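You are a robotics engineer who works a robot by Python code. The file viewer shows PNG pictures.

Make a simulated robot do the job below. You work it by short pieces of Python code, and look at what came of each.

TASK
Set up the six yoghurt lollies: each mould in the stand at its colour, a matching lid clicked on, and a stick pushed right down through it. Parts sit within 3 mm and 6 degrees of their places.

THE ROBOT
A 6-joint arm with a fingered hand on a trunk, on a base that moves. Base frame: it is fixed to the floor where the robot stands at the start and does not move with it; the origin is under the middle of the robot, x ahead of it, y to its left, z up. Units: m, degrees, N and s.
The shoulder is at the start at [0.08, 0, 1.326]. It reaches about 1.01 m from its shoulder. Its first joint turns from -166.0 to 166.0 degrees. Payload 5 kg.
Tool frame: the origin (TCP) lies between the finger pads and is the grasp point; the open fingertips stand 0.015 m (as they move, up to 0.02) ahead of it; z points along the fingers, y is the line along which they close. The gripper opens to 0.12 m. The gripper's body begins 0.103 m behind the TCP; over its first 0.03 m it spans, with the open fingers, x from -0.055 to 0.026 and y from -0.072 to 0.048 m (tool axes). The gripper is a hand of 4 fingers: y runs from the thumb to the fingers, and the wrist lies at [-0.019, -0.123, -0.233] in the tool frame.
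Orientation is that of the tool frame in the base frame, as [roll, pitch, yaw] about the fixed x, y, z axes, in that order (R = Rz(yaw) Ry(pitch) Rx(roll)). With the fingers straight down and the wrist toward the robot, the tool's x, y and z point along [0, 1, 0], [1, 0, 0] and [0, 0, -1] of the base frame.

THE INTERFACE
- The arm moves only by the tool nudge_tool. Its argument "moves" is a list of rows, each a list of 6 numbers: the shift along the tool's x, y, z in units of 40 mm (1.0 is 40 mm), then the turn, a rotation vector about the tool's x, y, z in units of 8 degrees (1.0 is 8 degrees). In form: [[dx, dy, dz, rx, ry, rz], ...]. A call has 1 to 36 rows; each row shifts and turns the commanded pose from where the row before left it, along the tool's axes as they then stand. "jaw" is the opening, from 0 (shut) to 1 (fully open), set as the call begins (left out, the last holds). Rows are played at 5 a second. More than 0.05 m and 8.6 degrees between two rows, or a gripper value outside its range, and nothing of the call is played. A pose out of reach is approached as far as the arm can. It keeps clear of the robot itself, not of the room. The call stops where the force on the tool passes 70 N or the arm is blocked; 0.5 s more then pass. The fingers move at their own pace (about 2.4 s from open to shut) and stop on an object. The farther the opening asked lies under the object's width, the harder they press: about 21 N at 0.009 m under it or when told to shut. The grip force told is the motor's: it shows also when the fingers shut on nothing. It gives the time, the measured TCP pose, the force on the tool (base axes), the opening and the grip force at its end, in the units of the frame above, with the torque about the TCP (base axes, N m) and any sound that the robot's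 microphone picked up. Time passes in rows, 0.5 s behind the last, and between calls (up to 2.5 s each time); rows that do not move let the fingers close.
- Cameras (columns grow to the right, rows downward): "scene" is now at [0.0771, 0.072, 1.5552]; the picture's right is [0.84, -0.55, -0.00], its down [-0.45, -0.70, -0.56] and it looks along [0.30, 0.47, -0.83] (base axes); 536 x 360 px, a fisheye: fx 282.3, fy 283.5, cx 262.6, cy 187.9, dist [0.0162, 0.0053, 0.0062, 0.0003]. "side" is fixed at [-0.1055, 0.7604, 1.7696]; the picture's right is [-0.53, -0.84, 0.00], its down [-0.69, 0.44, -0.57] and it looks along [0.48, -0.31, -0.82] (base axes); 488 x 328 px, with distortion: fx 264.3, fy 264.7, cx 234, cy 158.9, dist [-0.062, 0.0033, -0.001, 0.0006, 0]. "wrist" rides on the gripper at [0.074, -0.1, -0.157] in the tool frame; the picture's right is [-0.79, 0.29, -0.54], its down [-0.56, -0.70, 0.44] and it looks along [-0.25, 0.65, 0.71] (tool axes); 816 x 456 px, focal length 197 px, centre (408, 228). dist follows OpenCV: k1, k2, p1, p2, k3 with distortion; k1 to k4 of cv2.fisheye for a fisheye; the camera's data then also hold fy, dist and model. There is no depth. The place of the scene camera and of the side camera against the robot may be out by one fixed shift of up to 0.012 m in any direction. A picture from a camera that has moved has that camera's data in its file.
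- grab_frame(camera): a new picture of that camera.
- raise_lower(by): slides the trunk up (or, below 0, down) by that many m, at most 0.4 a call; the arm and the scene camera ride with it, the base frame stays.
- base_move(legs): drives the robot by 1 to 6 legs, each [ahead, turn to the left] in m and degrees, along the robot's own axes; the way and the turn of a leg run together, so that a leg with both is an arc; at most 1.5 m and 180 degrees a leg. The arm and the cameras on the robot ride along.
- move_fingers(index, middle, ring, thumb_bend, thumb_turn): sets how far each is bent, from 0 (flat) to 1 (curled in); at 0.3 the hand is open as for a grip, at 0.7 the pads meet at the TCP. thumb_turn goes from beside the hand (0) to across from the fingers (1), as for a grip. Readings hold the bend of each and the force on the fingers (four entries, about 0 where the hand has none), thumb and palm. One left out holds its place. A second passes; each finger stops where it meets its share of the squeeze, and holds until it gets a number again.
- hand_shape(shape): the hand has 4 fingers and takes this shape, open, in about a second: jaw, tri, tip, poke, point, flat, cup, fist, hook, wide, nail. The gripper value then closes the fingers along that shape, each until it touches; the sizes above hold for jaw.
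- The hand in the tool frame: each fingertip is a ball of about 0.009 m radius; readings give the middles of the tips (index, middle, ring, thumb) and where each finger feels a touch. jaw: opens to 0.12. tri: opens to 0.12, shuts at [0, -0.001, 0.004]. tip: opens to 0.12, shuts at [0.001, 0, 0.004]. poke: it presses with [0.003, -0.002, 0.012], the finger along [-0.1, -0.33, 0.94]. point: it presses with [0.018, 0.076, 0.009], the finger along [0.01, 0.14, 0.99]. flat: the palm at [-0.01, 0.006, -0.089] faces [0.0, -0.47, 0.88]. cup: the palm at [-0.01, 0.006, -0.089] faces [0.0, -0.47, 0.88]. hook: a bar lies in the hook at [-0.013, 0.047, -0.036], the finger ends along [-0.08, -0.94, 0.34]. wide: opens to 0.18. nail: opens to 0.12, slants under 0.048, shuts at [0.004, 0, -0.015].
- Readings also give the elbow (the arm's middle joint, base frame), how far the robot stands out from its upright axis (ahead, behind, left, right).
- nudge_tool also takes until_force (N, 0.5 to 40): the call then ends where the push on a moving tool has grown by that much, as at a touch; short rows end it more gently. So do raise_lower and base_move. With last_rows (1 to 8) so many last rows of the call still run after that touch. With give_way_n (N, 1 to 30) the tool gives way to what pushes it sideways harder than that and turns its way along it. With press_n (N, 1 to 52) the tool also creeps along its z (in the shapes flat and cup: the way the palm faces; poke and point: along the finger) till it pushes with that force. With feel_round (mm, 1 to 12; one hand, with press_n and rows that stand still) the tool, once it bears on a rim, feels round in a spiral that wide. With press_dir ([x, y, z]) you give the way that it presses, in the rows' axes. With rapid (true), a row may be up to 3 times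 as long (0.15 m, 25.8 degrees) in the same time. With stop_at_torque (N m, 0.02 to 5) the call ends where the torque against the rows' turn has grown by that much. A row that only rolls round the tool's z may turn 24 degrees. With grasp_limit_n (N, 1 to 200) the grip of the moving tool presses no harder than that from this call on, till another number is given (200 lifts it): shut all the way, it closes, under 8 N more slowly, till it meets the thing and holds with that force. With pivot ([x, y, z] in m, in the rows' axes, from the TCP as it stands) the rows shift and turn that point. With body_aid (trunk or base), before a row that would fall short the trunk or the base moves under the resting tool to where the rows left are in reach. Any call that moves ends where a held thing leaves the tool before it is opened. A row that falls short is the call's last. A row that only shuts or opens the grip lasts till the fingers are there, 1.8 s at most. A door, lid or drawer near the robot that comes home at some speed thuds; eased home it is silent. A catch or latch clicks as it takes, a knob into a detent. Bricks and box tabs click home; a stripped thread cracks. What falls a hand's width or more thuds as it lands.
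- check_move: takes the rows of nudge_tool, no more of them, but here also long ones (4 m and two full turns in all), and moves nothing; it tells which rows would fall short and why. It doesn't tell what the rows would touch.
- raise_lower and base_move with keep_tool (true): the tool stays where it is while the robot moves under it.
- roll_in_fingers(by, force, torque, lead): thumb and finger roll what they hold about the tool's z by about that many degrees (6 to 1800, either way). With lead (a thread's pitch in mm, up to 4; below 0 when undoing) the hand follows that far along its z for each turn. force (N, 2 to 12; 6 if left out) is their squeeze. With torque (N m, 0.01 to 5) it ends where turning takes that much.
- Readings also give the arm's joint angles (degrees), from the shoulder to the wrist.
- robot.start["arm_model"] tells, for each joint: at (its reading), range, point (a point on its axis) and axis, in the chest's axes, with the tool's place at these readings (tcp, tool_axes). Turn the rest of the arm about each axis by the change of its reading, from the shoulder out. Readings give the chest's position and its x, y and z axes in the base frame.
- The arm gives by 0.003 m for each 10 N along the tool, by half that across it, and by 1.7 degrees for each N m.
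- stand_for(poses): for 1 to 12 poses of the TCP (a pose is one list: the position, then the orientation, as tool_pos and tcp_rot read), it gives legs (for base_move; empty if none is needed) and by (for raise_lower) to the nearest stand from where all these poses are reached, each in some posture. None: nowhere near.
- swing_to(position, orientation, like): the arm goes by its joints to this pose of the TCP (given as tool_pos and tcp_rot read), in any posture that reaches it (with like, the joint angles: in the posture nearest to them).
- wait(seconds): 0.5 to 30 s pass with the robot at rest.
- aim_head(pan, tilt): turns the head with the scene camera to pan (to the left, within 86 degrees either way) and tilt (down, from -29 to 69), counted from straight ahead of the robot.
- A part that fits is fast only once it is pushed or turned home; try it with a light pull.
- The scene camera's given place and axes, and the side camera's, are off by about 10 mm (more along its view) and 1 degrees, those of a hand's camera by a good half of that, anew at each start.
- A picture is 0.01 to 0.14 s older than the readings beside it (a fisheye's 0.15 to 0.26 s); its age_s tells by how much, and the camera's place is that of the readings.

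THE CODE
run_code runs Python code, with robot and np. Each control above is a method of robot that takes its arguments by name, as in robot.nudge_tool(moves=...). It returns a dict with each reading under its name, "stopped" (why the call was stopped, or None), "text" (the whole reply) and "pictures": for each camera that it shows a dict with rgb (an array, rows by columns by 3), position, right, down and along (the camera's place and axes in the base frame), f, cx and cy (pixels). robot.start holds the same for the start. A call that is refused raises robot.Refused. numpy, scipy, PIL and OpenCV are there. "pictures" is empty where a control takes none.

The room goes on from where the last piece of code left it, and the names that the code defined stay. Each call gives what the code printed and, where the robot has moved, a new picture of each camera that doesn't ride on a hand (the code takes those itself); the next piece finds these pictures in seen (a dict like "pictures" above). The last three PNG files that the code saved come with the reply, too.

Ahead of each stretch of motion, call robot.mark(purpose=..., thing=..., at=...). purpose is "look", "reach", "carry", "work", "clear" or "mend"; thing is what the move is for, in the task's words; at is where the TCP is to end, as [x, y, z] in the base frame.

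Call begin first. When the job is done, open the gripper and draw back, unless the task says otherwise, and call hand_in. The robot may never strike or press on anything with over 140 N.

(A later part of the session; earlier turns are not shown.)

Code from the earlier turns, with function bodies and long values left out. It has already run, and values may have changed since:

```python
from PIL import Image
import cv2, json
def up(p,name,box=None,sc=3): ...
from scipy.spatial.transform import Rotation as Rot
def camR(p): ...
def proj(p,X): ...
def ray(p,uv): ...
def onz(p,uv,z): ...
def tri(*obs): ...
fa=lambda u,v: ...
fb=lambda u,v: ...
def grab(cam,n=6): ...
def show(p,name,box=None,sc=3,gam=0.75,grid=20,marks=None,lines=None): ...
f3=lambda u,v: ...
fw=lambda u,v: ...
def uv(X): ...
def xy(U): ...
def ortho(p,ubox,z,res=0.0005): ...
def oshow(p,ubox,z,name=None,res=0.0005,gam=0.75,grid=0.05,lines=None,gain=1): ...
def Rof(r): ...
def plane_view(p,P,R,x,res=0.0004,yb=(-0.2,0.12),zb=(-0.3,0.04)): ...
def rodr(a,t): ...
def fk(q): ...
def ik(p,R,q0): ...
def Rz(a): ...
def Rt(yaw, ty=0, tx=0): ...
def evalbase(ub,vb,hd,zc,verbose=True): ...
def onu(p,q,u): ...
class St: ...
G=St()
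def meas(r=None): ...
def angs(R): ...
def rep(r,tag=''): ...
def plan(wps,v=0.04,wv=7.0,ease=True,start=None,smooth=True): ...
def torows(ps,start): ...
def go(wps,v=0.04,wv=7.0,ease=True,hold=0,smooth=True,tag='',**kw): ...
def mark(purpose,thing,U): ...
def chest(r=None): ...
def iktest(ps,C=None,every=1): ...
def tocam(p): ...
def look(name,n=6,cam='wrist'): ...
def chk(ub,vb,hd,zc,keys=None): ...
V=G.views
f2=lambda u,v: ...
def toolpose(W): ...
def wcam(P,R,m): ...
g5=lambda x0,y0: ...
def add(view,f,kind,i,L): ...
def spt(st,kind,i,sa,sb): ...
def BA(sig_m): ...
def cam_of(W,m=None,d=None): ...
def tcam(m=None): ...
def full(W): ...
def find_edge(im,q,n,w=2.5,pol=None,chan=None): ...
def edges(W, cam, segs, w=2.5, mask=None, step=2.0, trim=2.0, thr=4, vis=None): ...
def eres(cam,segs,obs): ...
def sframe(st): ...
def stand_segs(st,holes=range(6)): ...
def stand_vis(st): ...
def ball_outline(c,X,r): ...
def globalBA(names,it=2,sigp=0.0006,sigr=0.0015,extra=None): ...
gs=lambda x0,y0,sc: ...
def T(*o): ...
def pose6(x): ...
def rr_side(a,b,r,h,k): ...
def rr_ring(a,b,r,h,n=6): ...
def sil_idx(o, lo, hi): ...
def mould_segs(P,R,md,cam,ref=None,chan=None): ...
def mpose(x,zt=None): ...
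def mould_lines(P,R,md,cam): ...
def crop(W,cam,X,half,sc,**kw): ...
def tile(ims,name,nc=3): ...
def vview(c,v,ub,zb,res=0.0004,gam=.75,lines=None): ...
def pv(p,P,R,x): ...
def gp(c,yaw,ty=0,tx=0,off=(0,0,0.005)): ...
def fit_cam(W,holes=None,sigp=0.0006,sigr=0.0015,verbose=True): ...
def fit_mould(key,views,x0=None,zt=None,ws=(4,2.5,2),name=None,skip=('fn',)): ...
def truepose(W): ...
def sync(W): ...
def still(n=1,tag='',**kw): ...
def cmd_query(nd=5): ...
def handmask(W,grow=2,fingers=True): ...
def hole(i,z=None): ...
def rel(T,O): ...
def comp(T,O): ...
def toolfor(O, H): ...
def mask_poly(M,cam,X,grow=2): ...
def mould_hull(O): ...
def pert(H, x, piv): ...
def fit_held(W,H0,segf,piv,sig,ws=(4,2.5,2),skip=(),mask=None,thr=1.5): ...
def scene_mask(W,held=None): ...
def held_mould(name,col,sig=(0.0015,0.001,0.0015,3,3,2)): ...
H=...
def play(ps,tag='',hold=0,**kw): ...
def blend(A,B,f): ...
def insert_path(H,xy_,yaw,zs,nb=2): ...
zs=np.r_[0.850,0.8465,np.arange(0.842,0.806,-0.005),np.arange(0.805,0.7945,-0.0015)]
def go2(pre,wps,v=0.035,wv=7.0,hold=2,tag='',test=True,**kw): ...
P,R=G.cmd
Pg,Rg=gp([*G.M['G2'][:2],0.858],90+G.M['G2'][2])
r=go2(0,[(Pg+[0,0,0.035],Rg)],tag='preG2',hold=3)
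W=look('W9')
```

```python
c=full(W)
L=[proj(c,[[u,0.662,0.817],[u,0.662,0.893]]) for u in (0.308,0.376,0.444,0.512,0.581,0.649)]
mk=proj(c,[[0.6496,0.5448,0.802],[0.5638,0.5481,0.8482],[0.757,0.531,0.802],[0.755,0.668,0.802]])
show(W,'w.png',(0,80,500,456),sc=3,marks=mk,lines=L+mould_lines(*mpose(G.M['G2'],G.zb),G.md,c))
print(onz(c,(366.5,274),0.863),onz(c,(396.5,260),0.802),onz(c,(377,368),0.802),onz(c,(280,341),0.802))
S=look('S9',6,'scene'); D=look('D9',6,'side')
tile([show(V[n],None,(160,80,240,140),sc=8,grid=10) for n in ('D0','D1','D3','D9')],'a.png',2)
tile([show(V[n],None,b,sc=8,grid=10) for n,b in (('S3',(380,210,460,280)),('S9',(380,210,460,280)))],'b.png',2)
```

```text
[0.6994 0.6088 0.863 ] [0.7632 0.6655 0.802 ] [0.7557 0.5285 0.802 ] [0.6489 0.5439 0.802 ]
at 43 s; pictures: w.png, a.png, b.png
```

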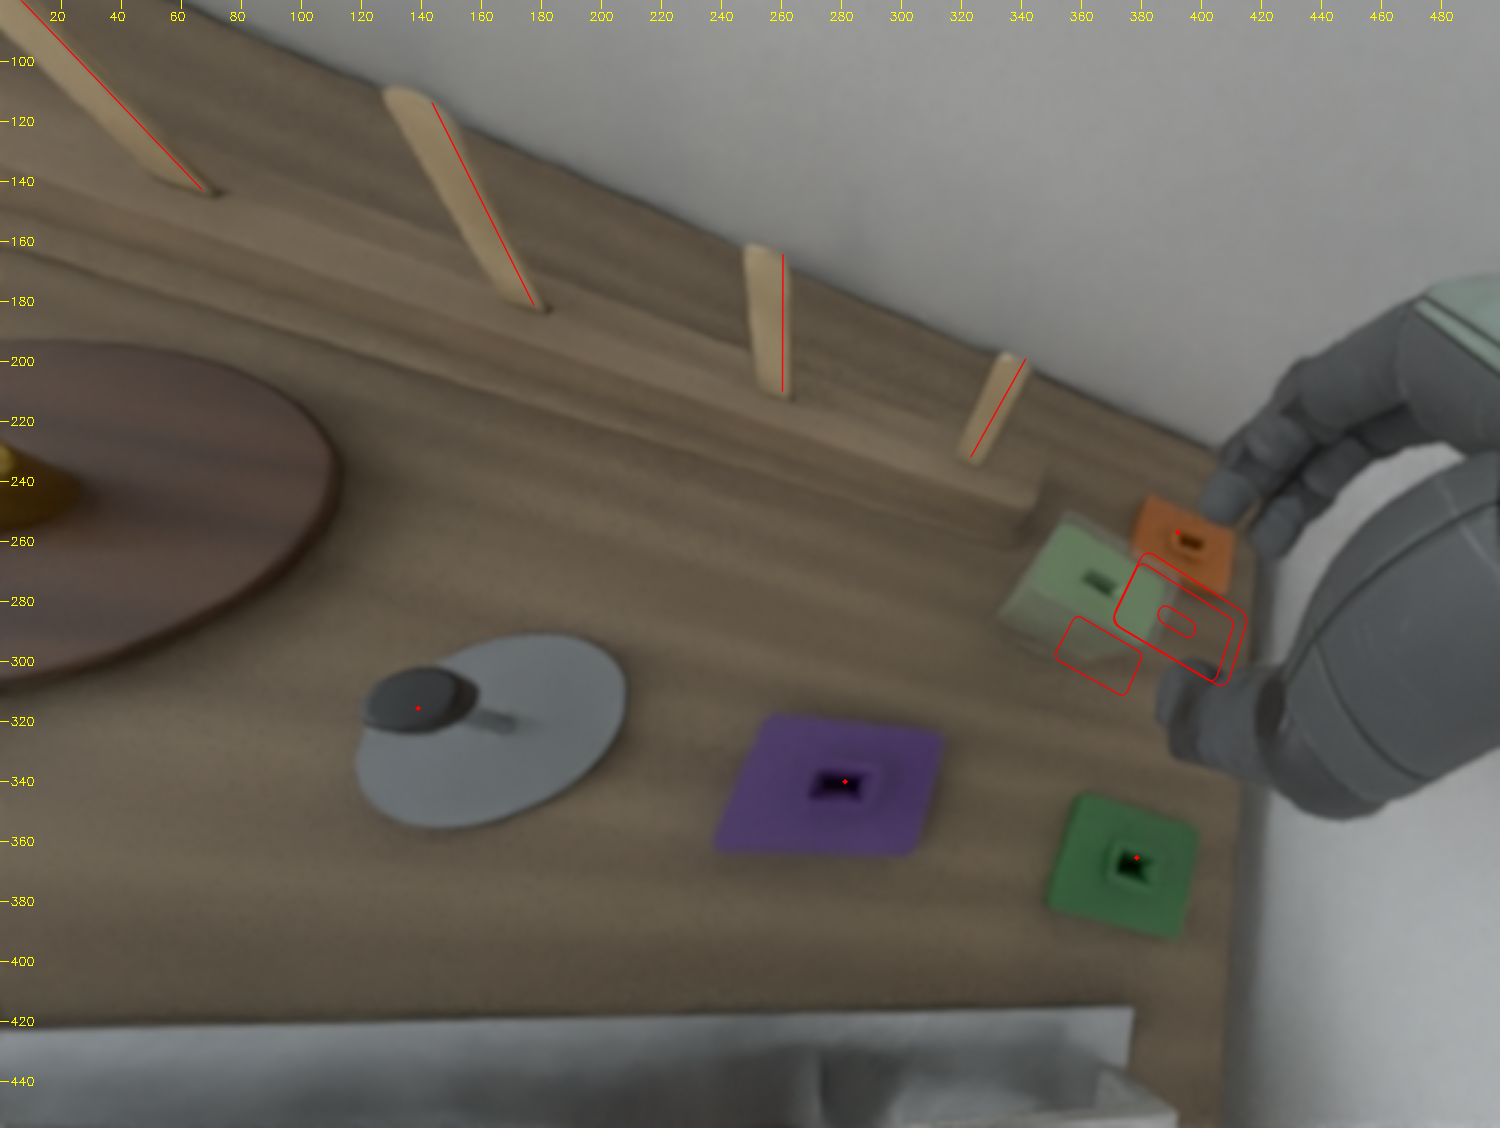

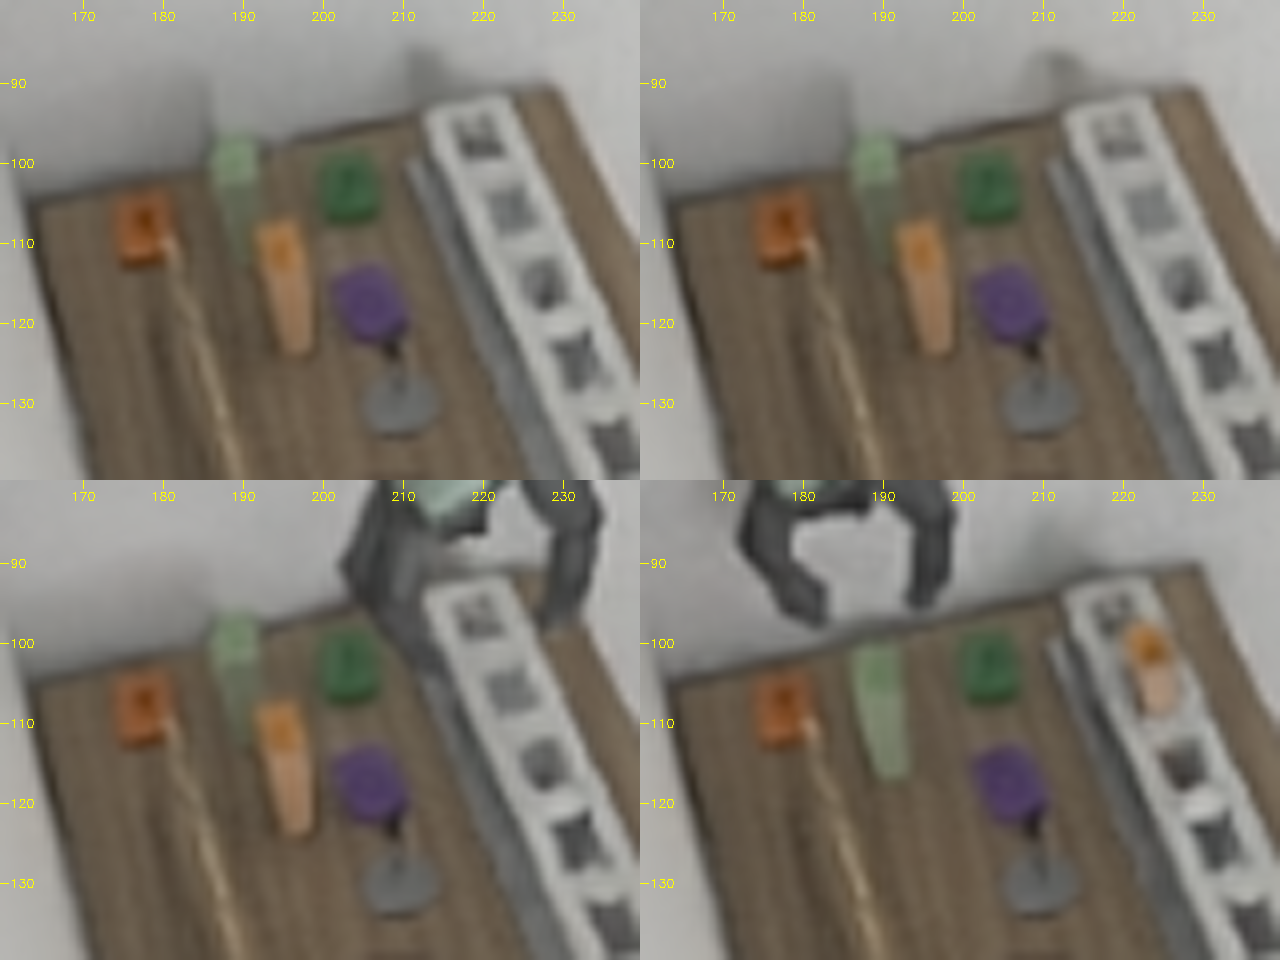

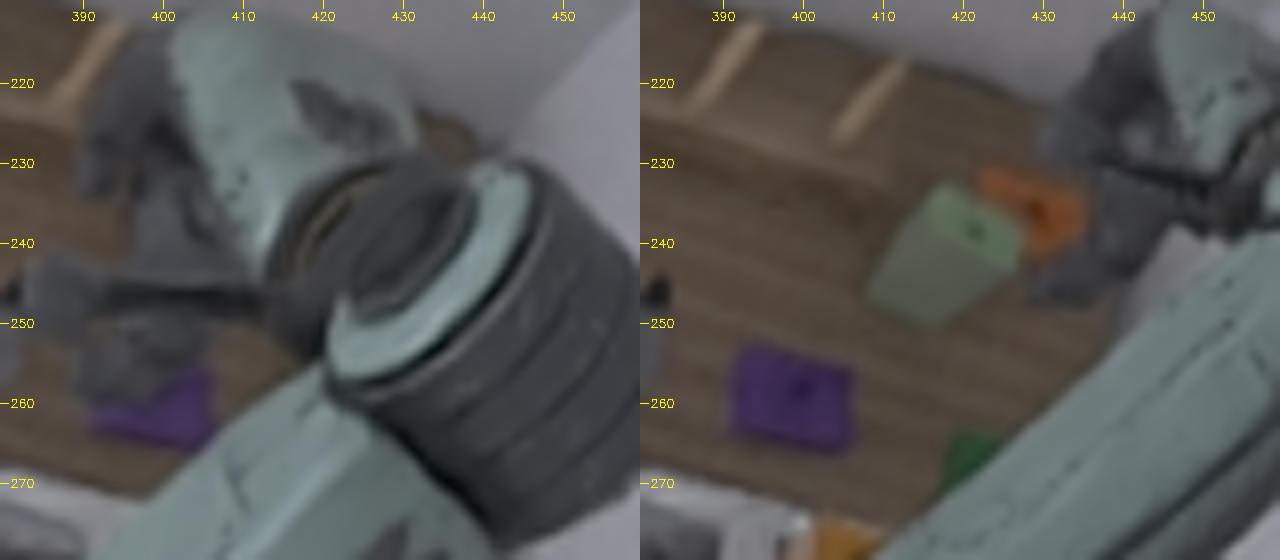

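```python
G.M['G2']=fit_mould('G2',['W9'],x0=[0.6994,0.6088,-15],name='a.png')
```

```text
G2 [  0.7005   0.6089 -15.3411] n 49 med 0.19 px
at 43 s; pictures: a.png
```

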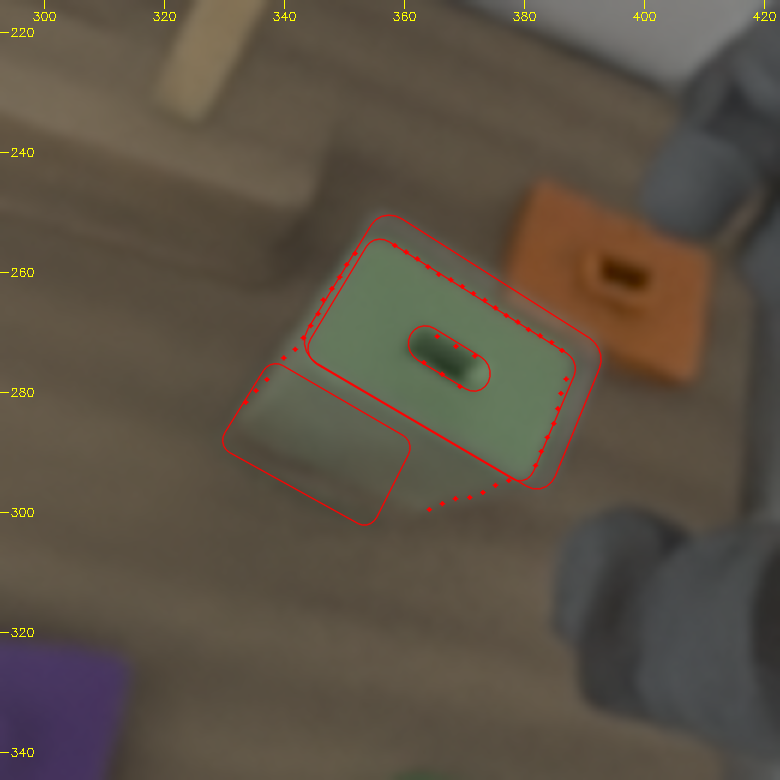

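```python
def grip_mould(key,name,P,R,force=12):
    W=look(name); x=fit_mould(key,[name],name='b.png',ws=(3,2,2)); T_=truepose(W)
    c=rel(T_,(np.array([x[0],x[1],0.857]),Rz(x[2]))); print('mould centre in tool',np.round(c[0]*1000,1),'true-cmd',np.round((T_[0]-G.cmd[0])*1000,1),'ff',G.r['finger forces'])
    return x,c[0]
Pg,Rg=gp([*G.M['G2'][:2],0.8575],90+G.M['G2'][2])
mark('reach','green mould',Pg)
r=go2(0,[(Pg+[0,0,0.028],Rg),(Pg,Rg)],v=0.014,tag='downG2',hold=2)
x,c=grip_mould('G2','W10',Pg,Rg)
if abs(c[0])<0.003 and abs(c[1])<0.003:
    r=still(2,'close',jaw=0.0,grasp_limit_n=12)
```

```text
downG2 t 45.3 P [0.7016 0.6086 0.8639] ang [74.9  0.1  0.2] F [0.1 1.  0.2] T [-0.02 -0.    0.  ] w 0.0458 gf 0.0 q [0.4, 21.4, 0.0, 81.1, 14.9, -68.7, -24.5] zc 1.4259 stop None
    mean force [0.17, 0.32, -0.26]
    joints allow a turn about the tool's z of [130.0, -70.0]
    rows 9 meas-cmd mm [ 1.1 -0.3  1.4] deg [-0.17  0.15  0.24] cmd-last [0. 0. 0.]
G2 [  0.7021   0.6091 -14.673 ] n 41 med 0.24 px
mould centre in tool [-1.3  1.   6.4] true-cmd [ 0.1 -0.4  0.9] ff [0.0, 0.0, 0.0, 0.0, 0.0, 0.0]
close t 47.0 P [0.7017 0.6086 0.8639] ang [74.9  0.1  0.2] F [ 0.7 -0.2 -1.4] T [-0.03  0.01 -0.03] w 0.0248 gf 12.6 q [0.4, 21.4, 0.0, 81.1, 14.8, -68.7, -24.5] zc 1.4259 stop None
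    mean force [-0.17, 0.03, 0.07]
    touch [[0.0107, 0.0138, 0.0046], [-0.0122, 0.0139, 0.0046], None, [0.0018, -0.0143, 0.0028]]
    joints allow a turn about the tool's z of [130.0, -70.0]
    tips [[0.0111, 0.022, 0.0041], [-0.0125, 0.0209, 0.0041], [-0.0327, -0.0083, -0.0706], [0.0008, -0.022, 0.0032]] ff [5.4, 5.4, 0.0, 0.1, 10.6, 0.0]
at 47 s; pictures: scene, side, b.png
```

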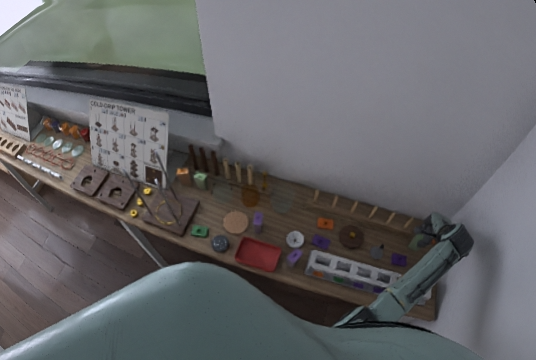

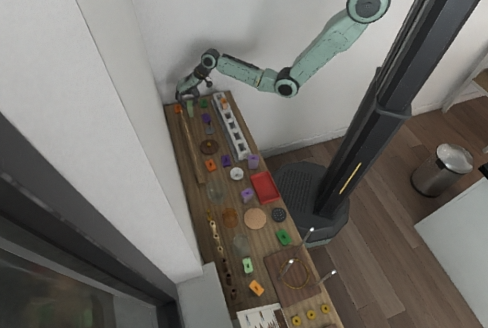

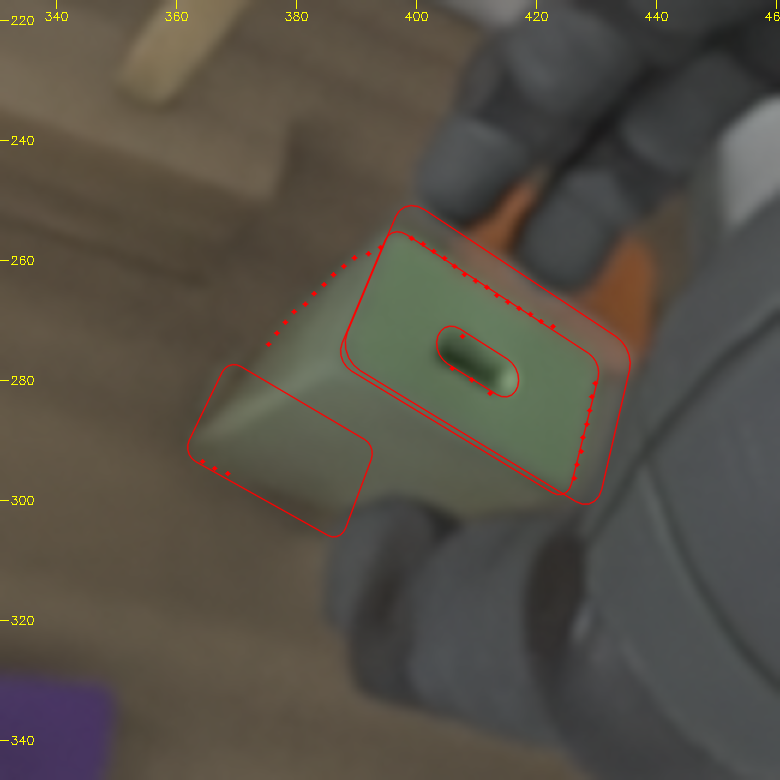

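```python
def set_H(key,name,x):
    T_=truepose(V[name]); H=rel(T_,mpose(x,G.zb))
    # the pinch centres the mould between the tips
    t=np.array(G.r['fingertips']); ym=(t[0][1]+t[3][1])/2; c=H[0]+H[1][:,2]*0.066; G.H=(H[0]+np.array([0,ym-c[1],0])*0.7,H[1])
def carry_mould(i,via,thing,yaw=0,v=0.03):
    Ptop=toolfor((hole(i,0.853),Rz(G.psi+yaw)),G.H); Pend=toolfor((hole(i,G.zs),Rz(G.psi+yaw)),G.H)
    mark('carry',thing,Pend[0])
    w=[(np.array(p),blend(G.cmd,Ptop,f)[1]) for p,f in via]+[Ptop]
    r=go2(0,w,v=v,hold=4,tag='carry'); print(r['fingertips'],r.get('touch'))
set_H('G2','W10',x)
P,R=G.cmd
carry_mould(6,[(P+[0.002,-0.003,0.03],0.1),([0.719,0.55,0.926],0.5)],'green mould',v=0.025)
W,H=held_mould('W11','G'); show(W,'w.png',sc=2,grid=50); print(hole(6))
```

```text
carry t 50.2 P [0.7218 0.4464 0.9237] ang [89.   0.3  0.2] F [ 0.4  0.1 -0.4] T [-0.01  0.02  0.01] w 0.0246 gf 11.9 q [18.6, 13.4, 0.0, 103.3, 29.9, -93.3, -47.4] zc 1.4259 stop None
    mean force [0.03, -0.31, -0.78]
    touch [[0.0101, 0.0127, 0.004], [-0.0119, 0.0143, 0.0043], None, [0.0004, -0.0154, 0.0026]]
    joints allow a turn about the tool's z of [130.0, -50.0]
    rows 15 meas-cmd mm [-0.1  1.7 -0.6] deg [0.03 0.15 0.07] cmd-last [0. 0. 0.]
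[[0.0106, 0.0194, 0.0042], [-0.0125, 0.0197, 0.004], [-0.0332, -0.0049, -0.0772], [0.0, -0.0222, 0.0029]] [[0.0101, 0.0127, 0.004], [-0.0119, 0.0143, 0.0043], None, [0.0004, -0.0154, 0.0026]]
held d mm [-2.8  0.5 -0.2] deg [-9.  -2.3  0.1] sd [0.7 0.7 1. ] [1.2 0.5 0.9] n 48 med 0.19
cam fit n 489 rms 0.30 d [-0.7 -0.8 -0.  -0.1  0.3 -0.2]
mould bottom [0.7279 0.4572 0.8532] top [0.7251 0.4463 0.9222] rpy [ 8.9842 -2.1763 -0.9171] true-cmd [-0.7  1.6 -0.8]
[0.7232 0.445  0.8415]
at 50 s; pictures: scene, side, a.png, w.png
```

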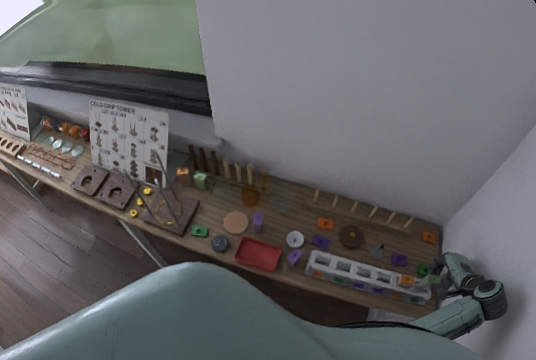

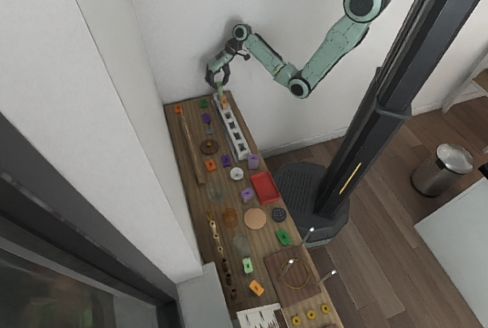

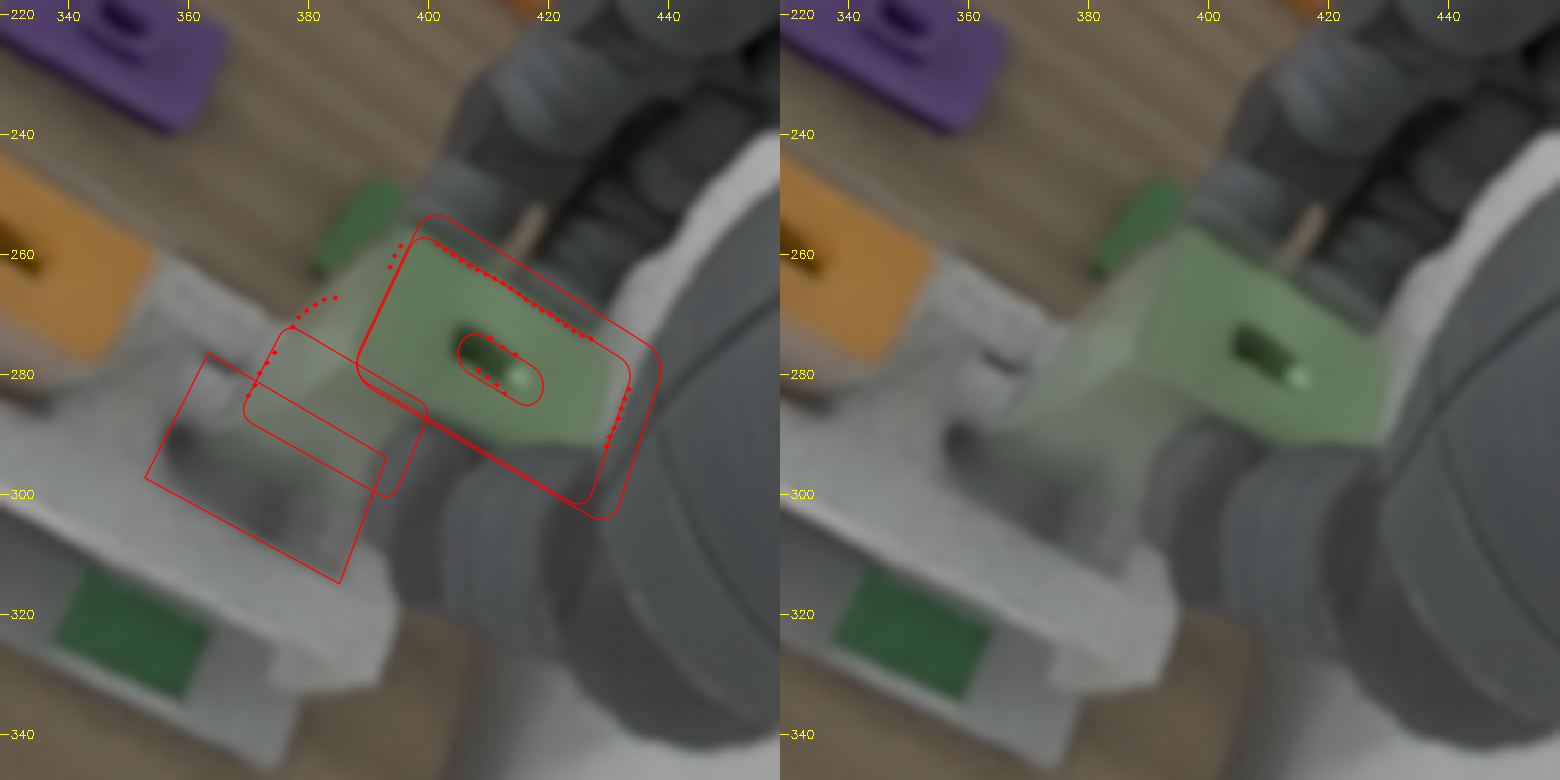

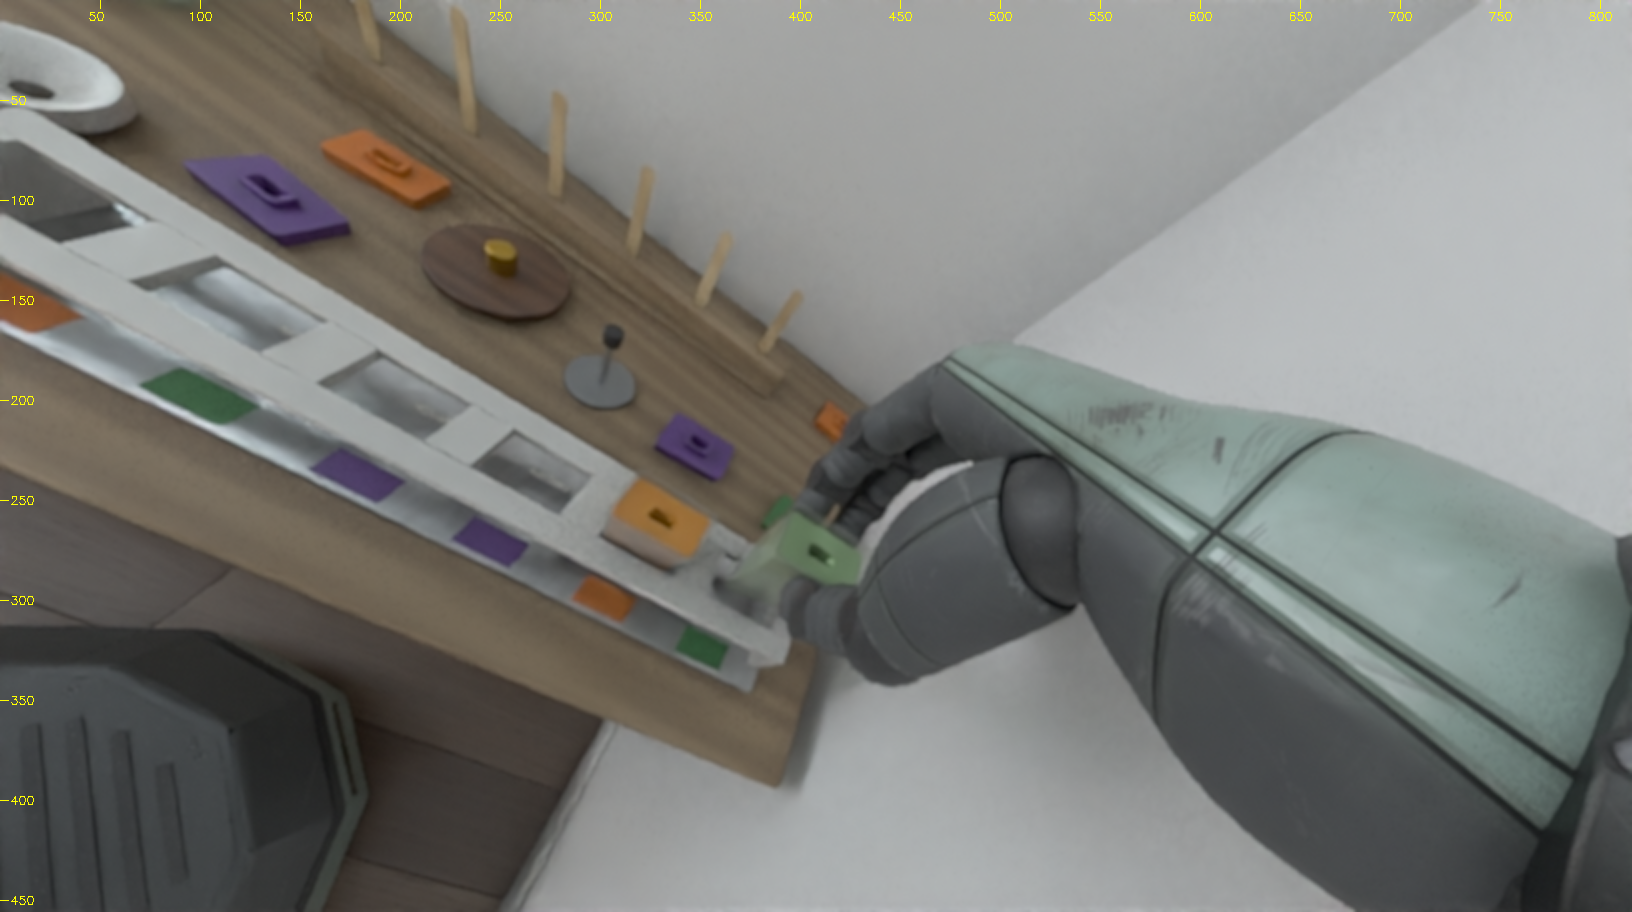

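```python
def chroma(W,ch,gain=8,base=60):
    a=W['f32']@np.array(ch,float); a=a/np.maximum(W['f32'].mean(2),20)*100
    return {'f32':np.repeat(np.clip(base+gain*a,0,255)[...,None],3,2).astype(np.float32)}
W=V['W11']; Cg=chroma(W,(-0.5,1,-0.5),8,40)
X=G.H[0]+G.H[1][:,2]*.03
tile([crop(W,tcam(),X,50,8,lines=mould_lines(*G.H,G.md,tcam())),crop(Cg,tcam(),X,50,8,gam=1,lines=mould_lines(*G.H,G.md,tcam())),crop(W,tcam(),X,50,8),crop(Cg,tcam(),X,50,8,gam=1)],'a.png',2)
print(G.H[0],comp(truepose(W),G.H)[0])
```

```text
[-0.0014  0.0006  0.0713] [0.7223 0.4467 0.8522]
at 50 s; pictures: a.png
```

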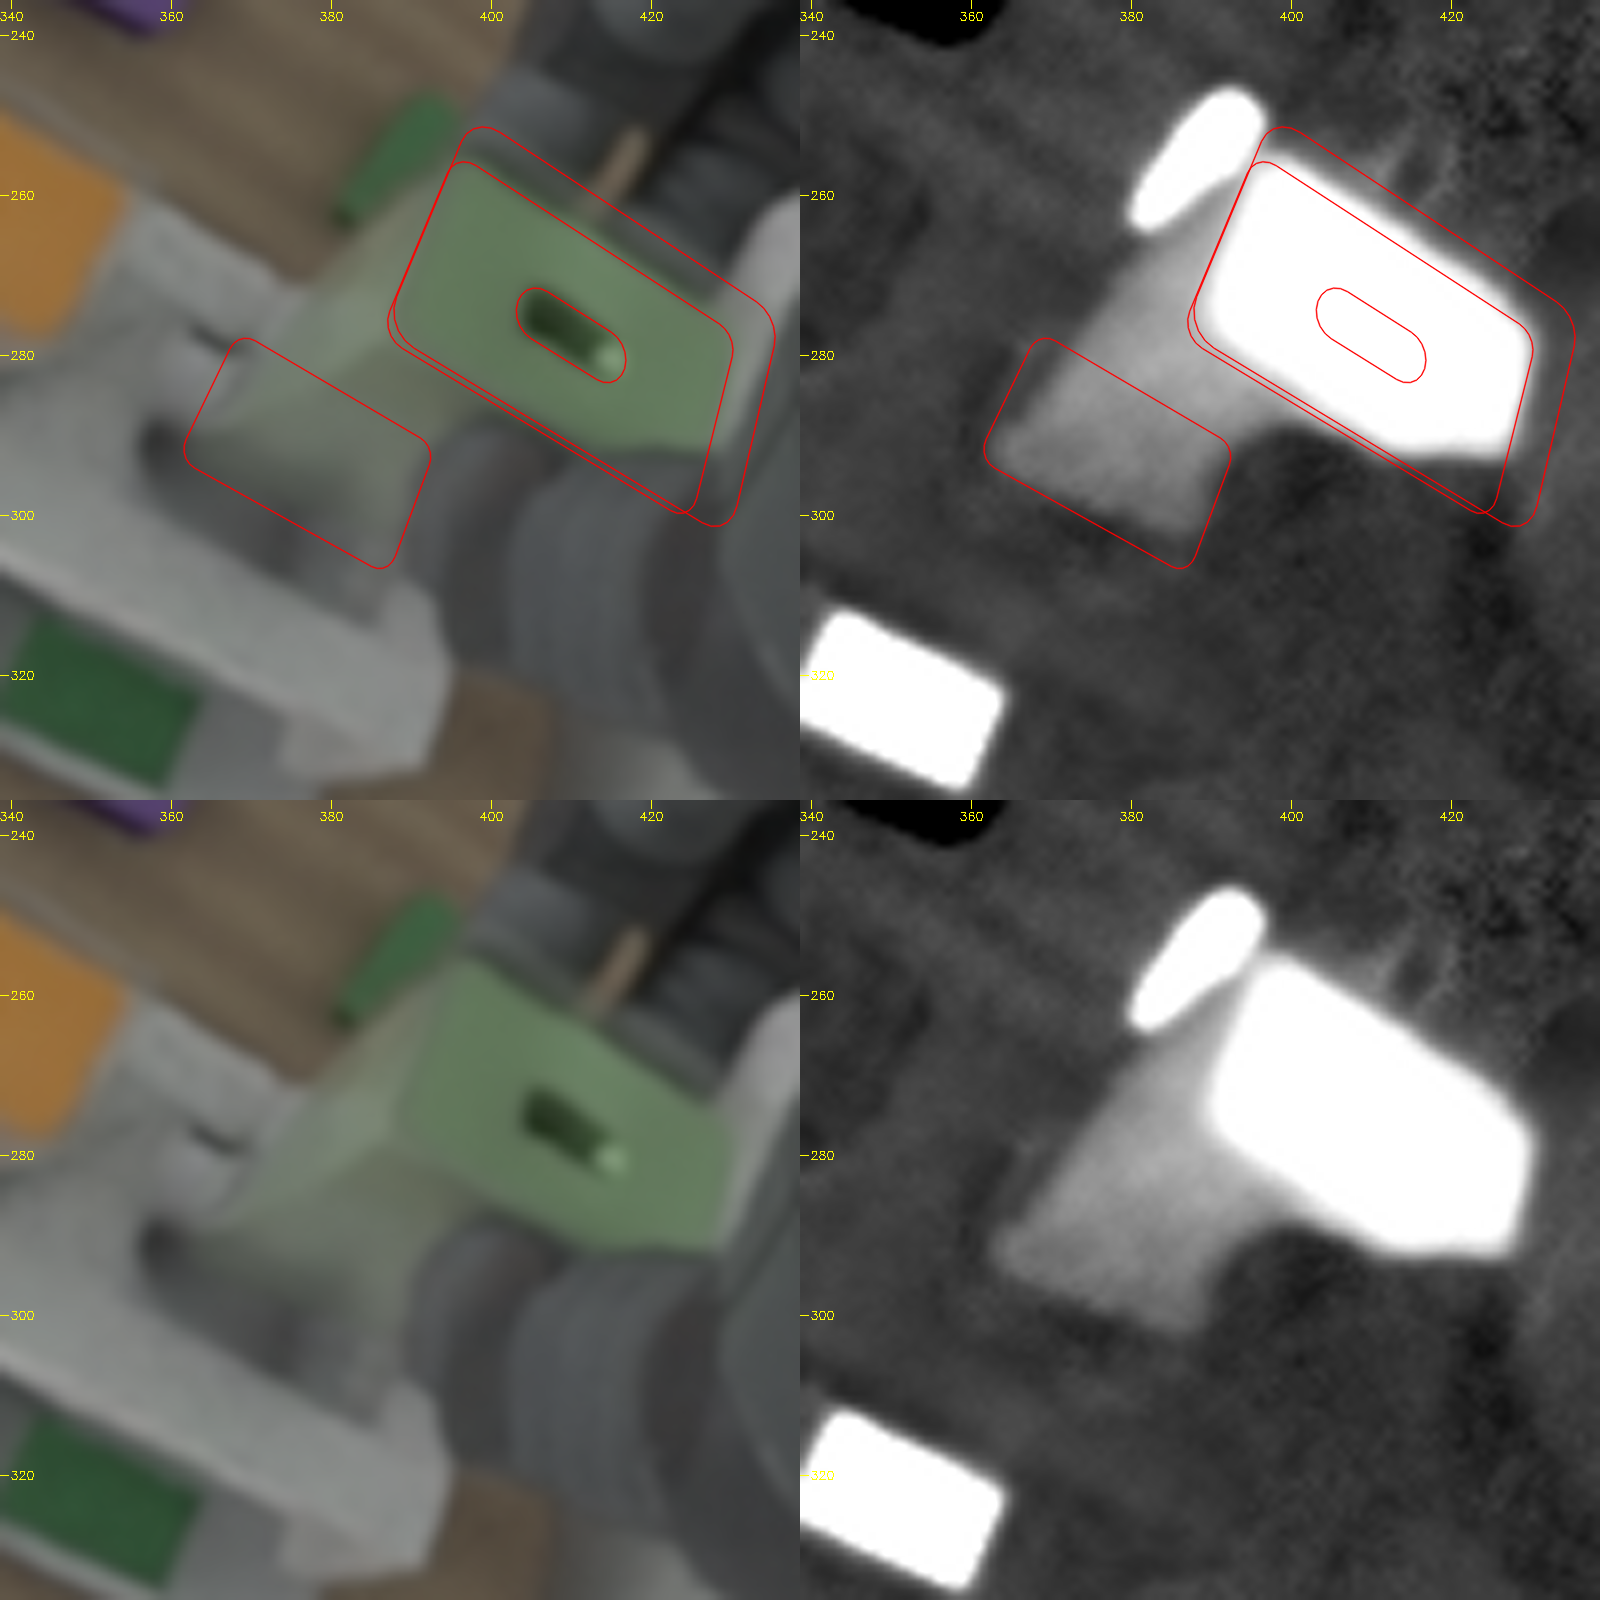

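```python
def insert_mould(i,H,yaw=0):
    zs=np.r_[0.849,np.arange(0.844,0.806,-0.005),np.arange(0.8055,0.7955,-0.001)]
    r=play(insert_path(H,hole(i),G.psi+yaw,zs),'insert',until_force=4); print(r['fingertips'],r.get('touch'),r['finger forces'])
    print('bottom by cmd',comp(G.cmd,H)[0],'by meas',comp(meas(),H)[0],'seat',hole(i,G.zs))
H=(G.H[0]+np.array([0,0.0005,0]),G.H[1])
insert_mould(6,H)
W=look('W12'); scene_mask(W,mould_hull(H)); fit_cam(W); c=cam_of(W)
tile([crop(W,c,hole(6,.86),(90,60),8,lines=mould_lines(hole(6,G.zs),Rz(G.psi),G.md,c)+mould_lines(hole(5,G.zs),Rz(G.psi),G.md,c))],'a.png')
```

```text
insert t 53.9 P [0.7218 0.4449 0.8734] ang [88.9  0.1 -0.3] F [ 1.2  1.6 -0.3] T [ 0.03 -0.02  0.  ] w 0.0246 gf 12.0 q [18.8, 11.1, 0.0, 97.6, 30.1, -86.2, -51.6] zc 1.4259 stop stopped in row 16: the force on the tool changed by as much as was asked; the commanded pose now lies on the row's line, as far along as the tool got
    touch [[0.0108, 0.0144, 0.0044], [-0.0125, 0.0134, 0.0044], None, [-0.0004, -0.014, 0.0025]]
    joints allow a turn about the tool's z of [140.0, -60.0]
    stopped in row 16 the force on the tool changed by as much as was asked; the commanded pose now lies on the row's line, as far along as the tool got
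    rows 20 meas-cmd mm [ 0.1  0.7 -0.3] deg [ 0.54 -0.05 -0.05] cmd-last [-0.2 -0.1  6.9]
[[0.0112, 0.0196, 0.004], [-0.0125, 0.0197, 0.004], [-0.0332, -0.0049, -0.0772], [0.0, -0.0222, 0.0029]] [[0.0108, 0.0144, 0.0044], [-0.0125, 0.0134, 0.0044], None, [-0.0004, -0.014, 0.0025]] [5.9, 6.4, 0.0, 0.0, 10.6, 0.0]
bottom by cmd [0.723  0.4449 0.8024] by meas [0.7231 0.4463 0.8021] seat [0.7232 0.445  0.8001]
cam fit n 577 rms 0.27 d [-0.8 -1.4 -0.3 -1.9 -0.2 -0. ]
at 54 s; pictures: scene, side, a.png
```

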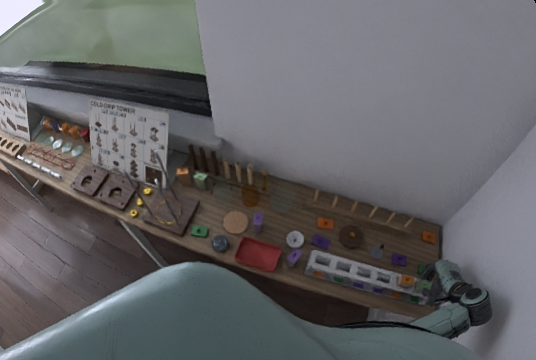

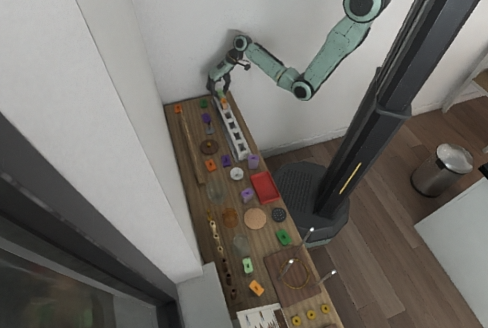

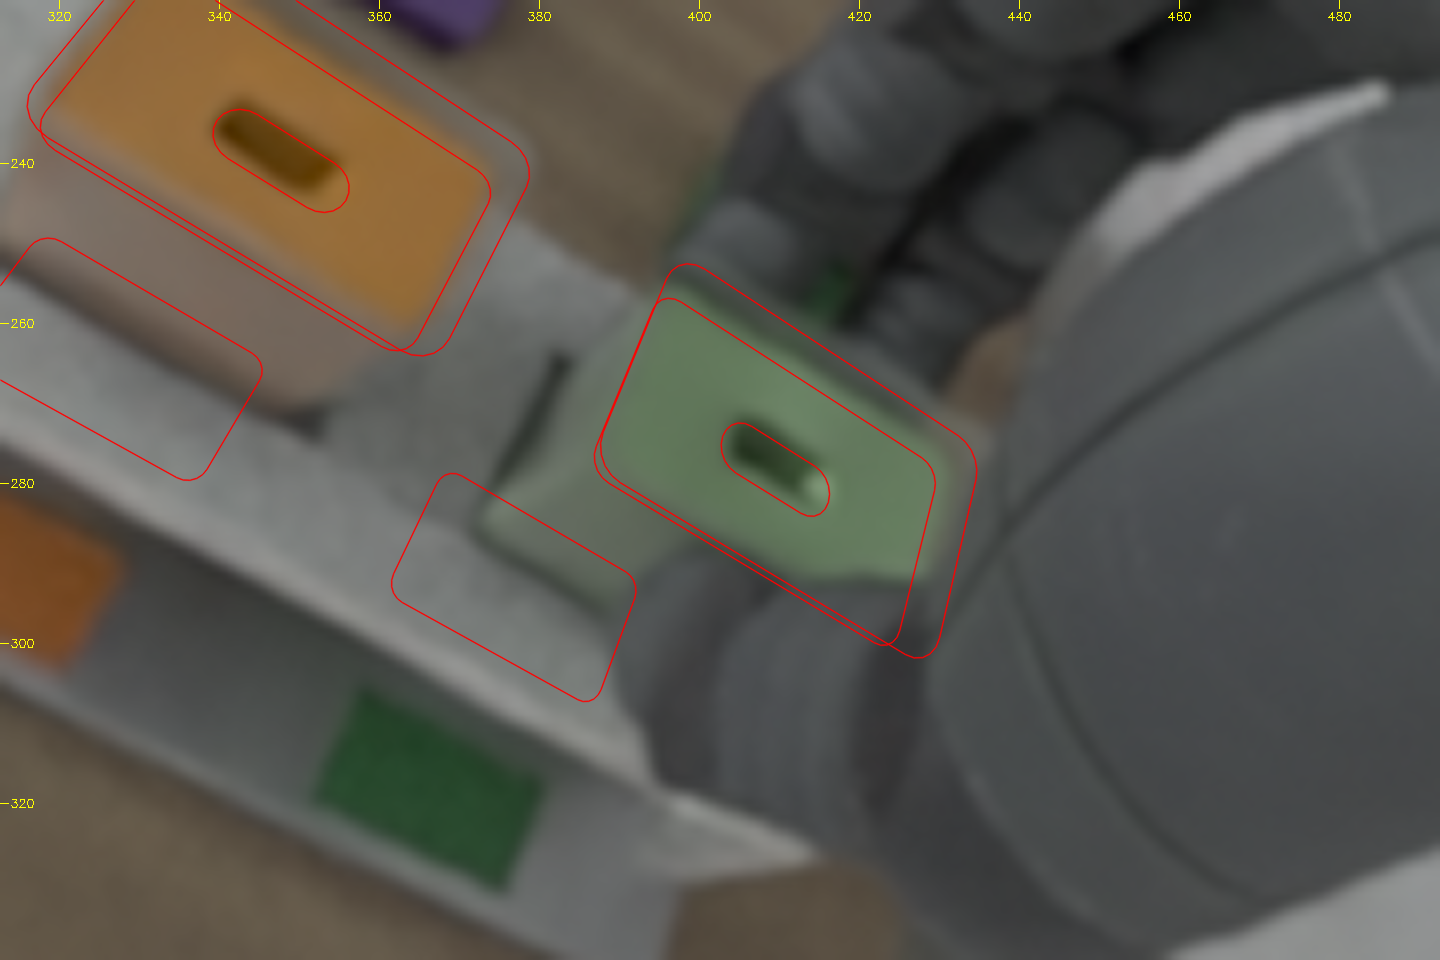

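```python
ims=[]
for n in ('W1','W3','W7','W12'):
    c=full(V[n]); 
    def ort(c,ub,z,res):
        us=np.arange(ub[0],ub[1],res); vs=np.arange(ub[3],ub[2],-res); U,Vv=np.meshgrid(us,vs)
        q=proj(c,np.stack([U,Vv,np.full_like(U,z)],-1).reshape(-1,3)).reshape(*U.shape,2).astype(np.float32)
        return cv2.remap(c['f32'],q[...,0],q[...,1],cv2.INTER_CUBIC)
    ortho=lambda c,ub,z,res=0.0005:ort(c,ub,z,res)
    L=[np.r_[rr_ring(0.0195,0.0115,.003,0),rr_ring(0.0195,0.0115,.003,0)[:1]]+hole(i) for i in range(1,7)]
    ims.append(oshow(c,(0.34,0.76,0.395,0.495),0.800,res=0.00026,gam=.9,gain=1.3,grid=0.02,lines=L))
Image.fromarray(np.vstack(ims)).save('a.png')
```

```text
at 54 s; pictures: a.png
```

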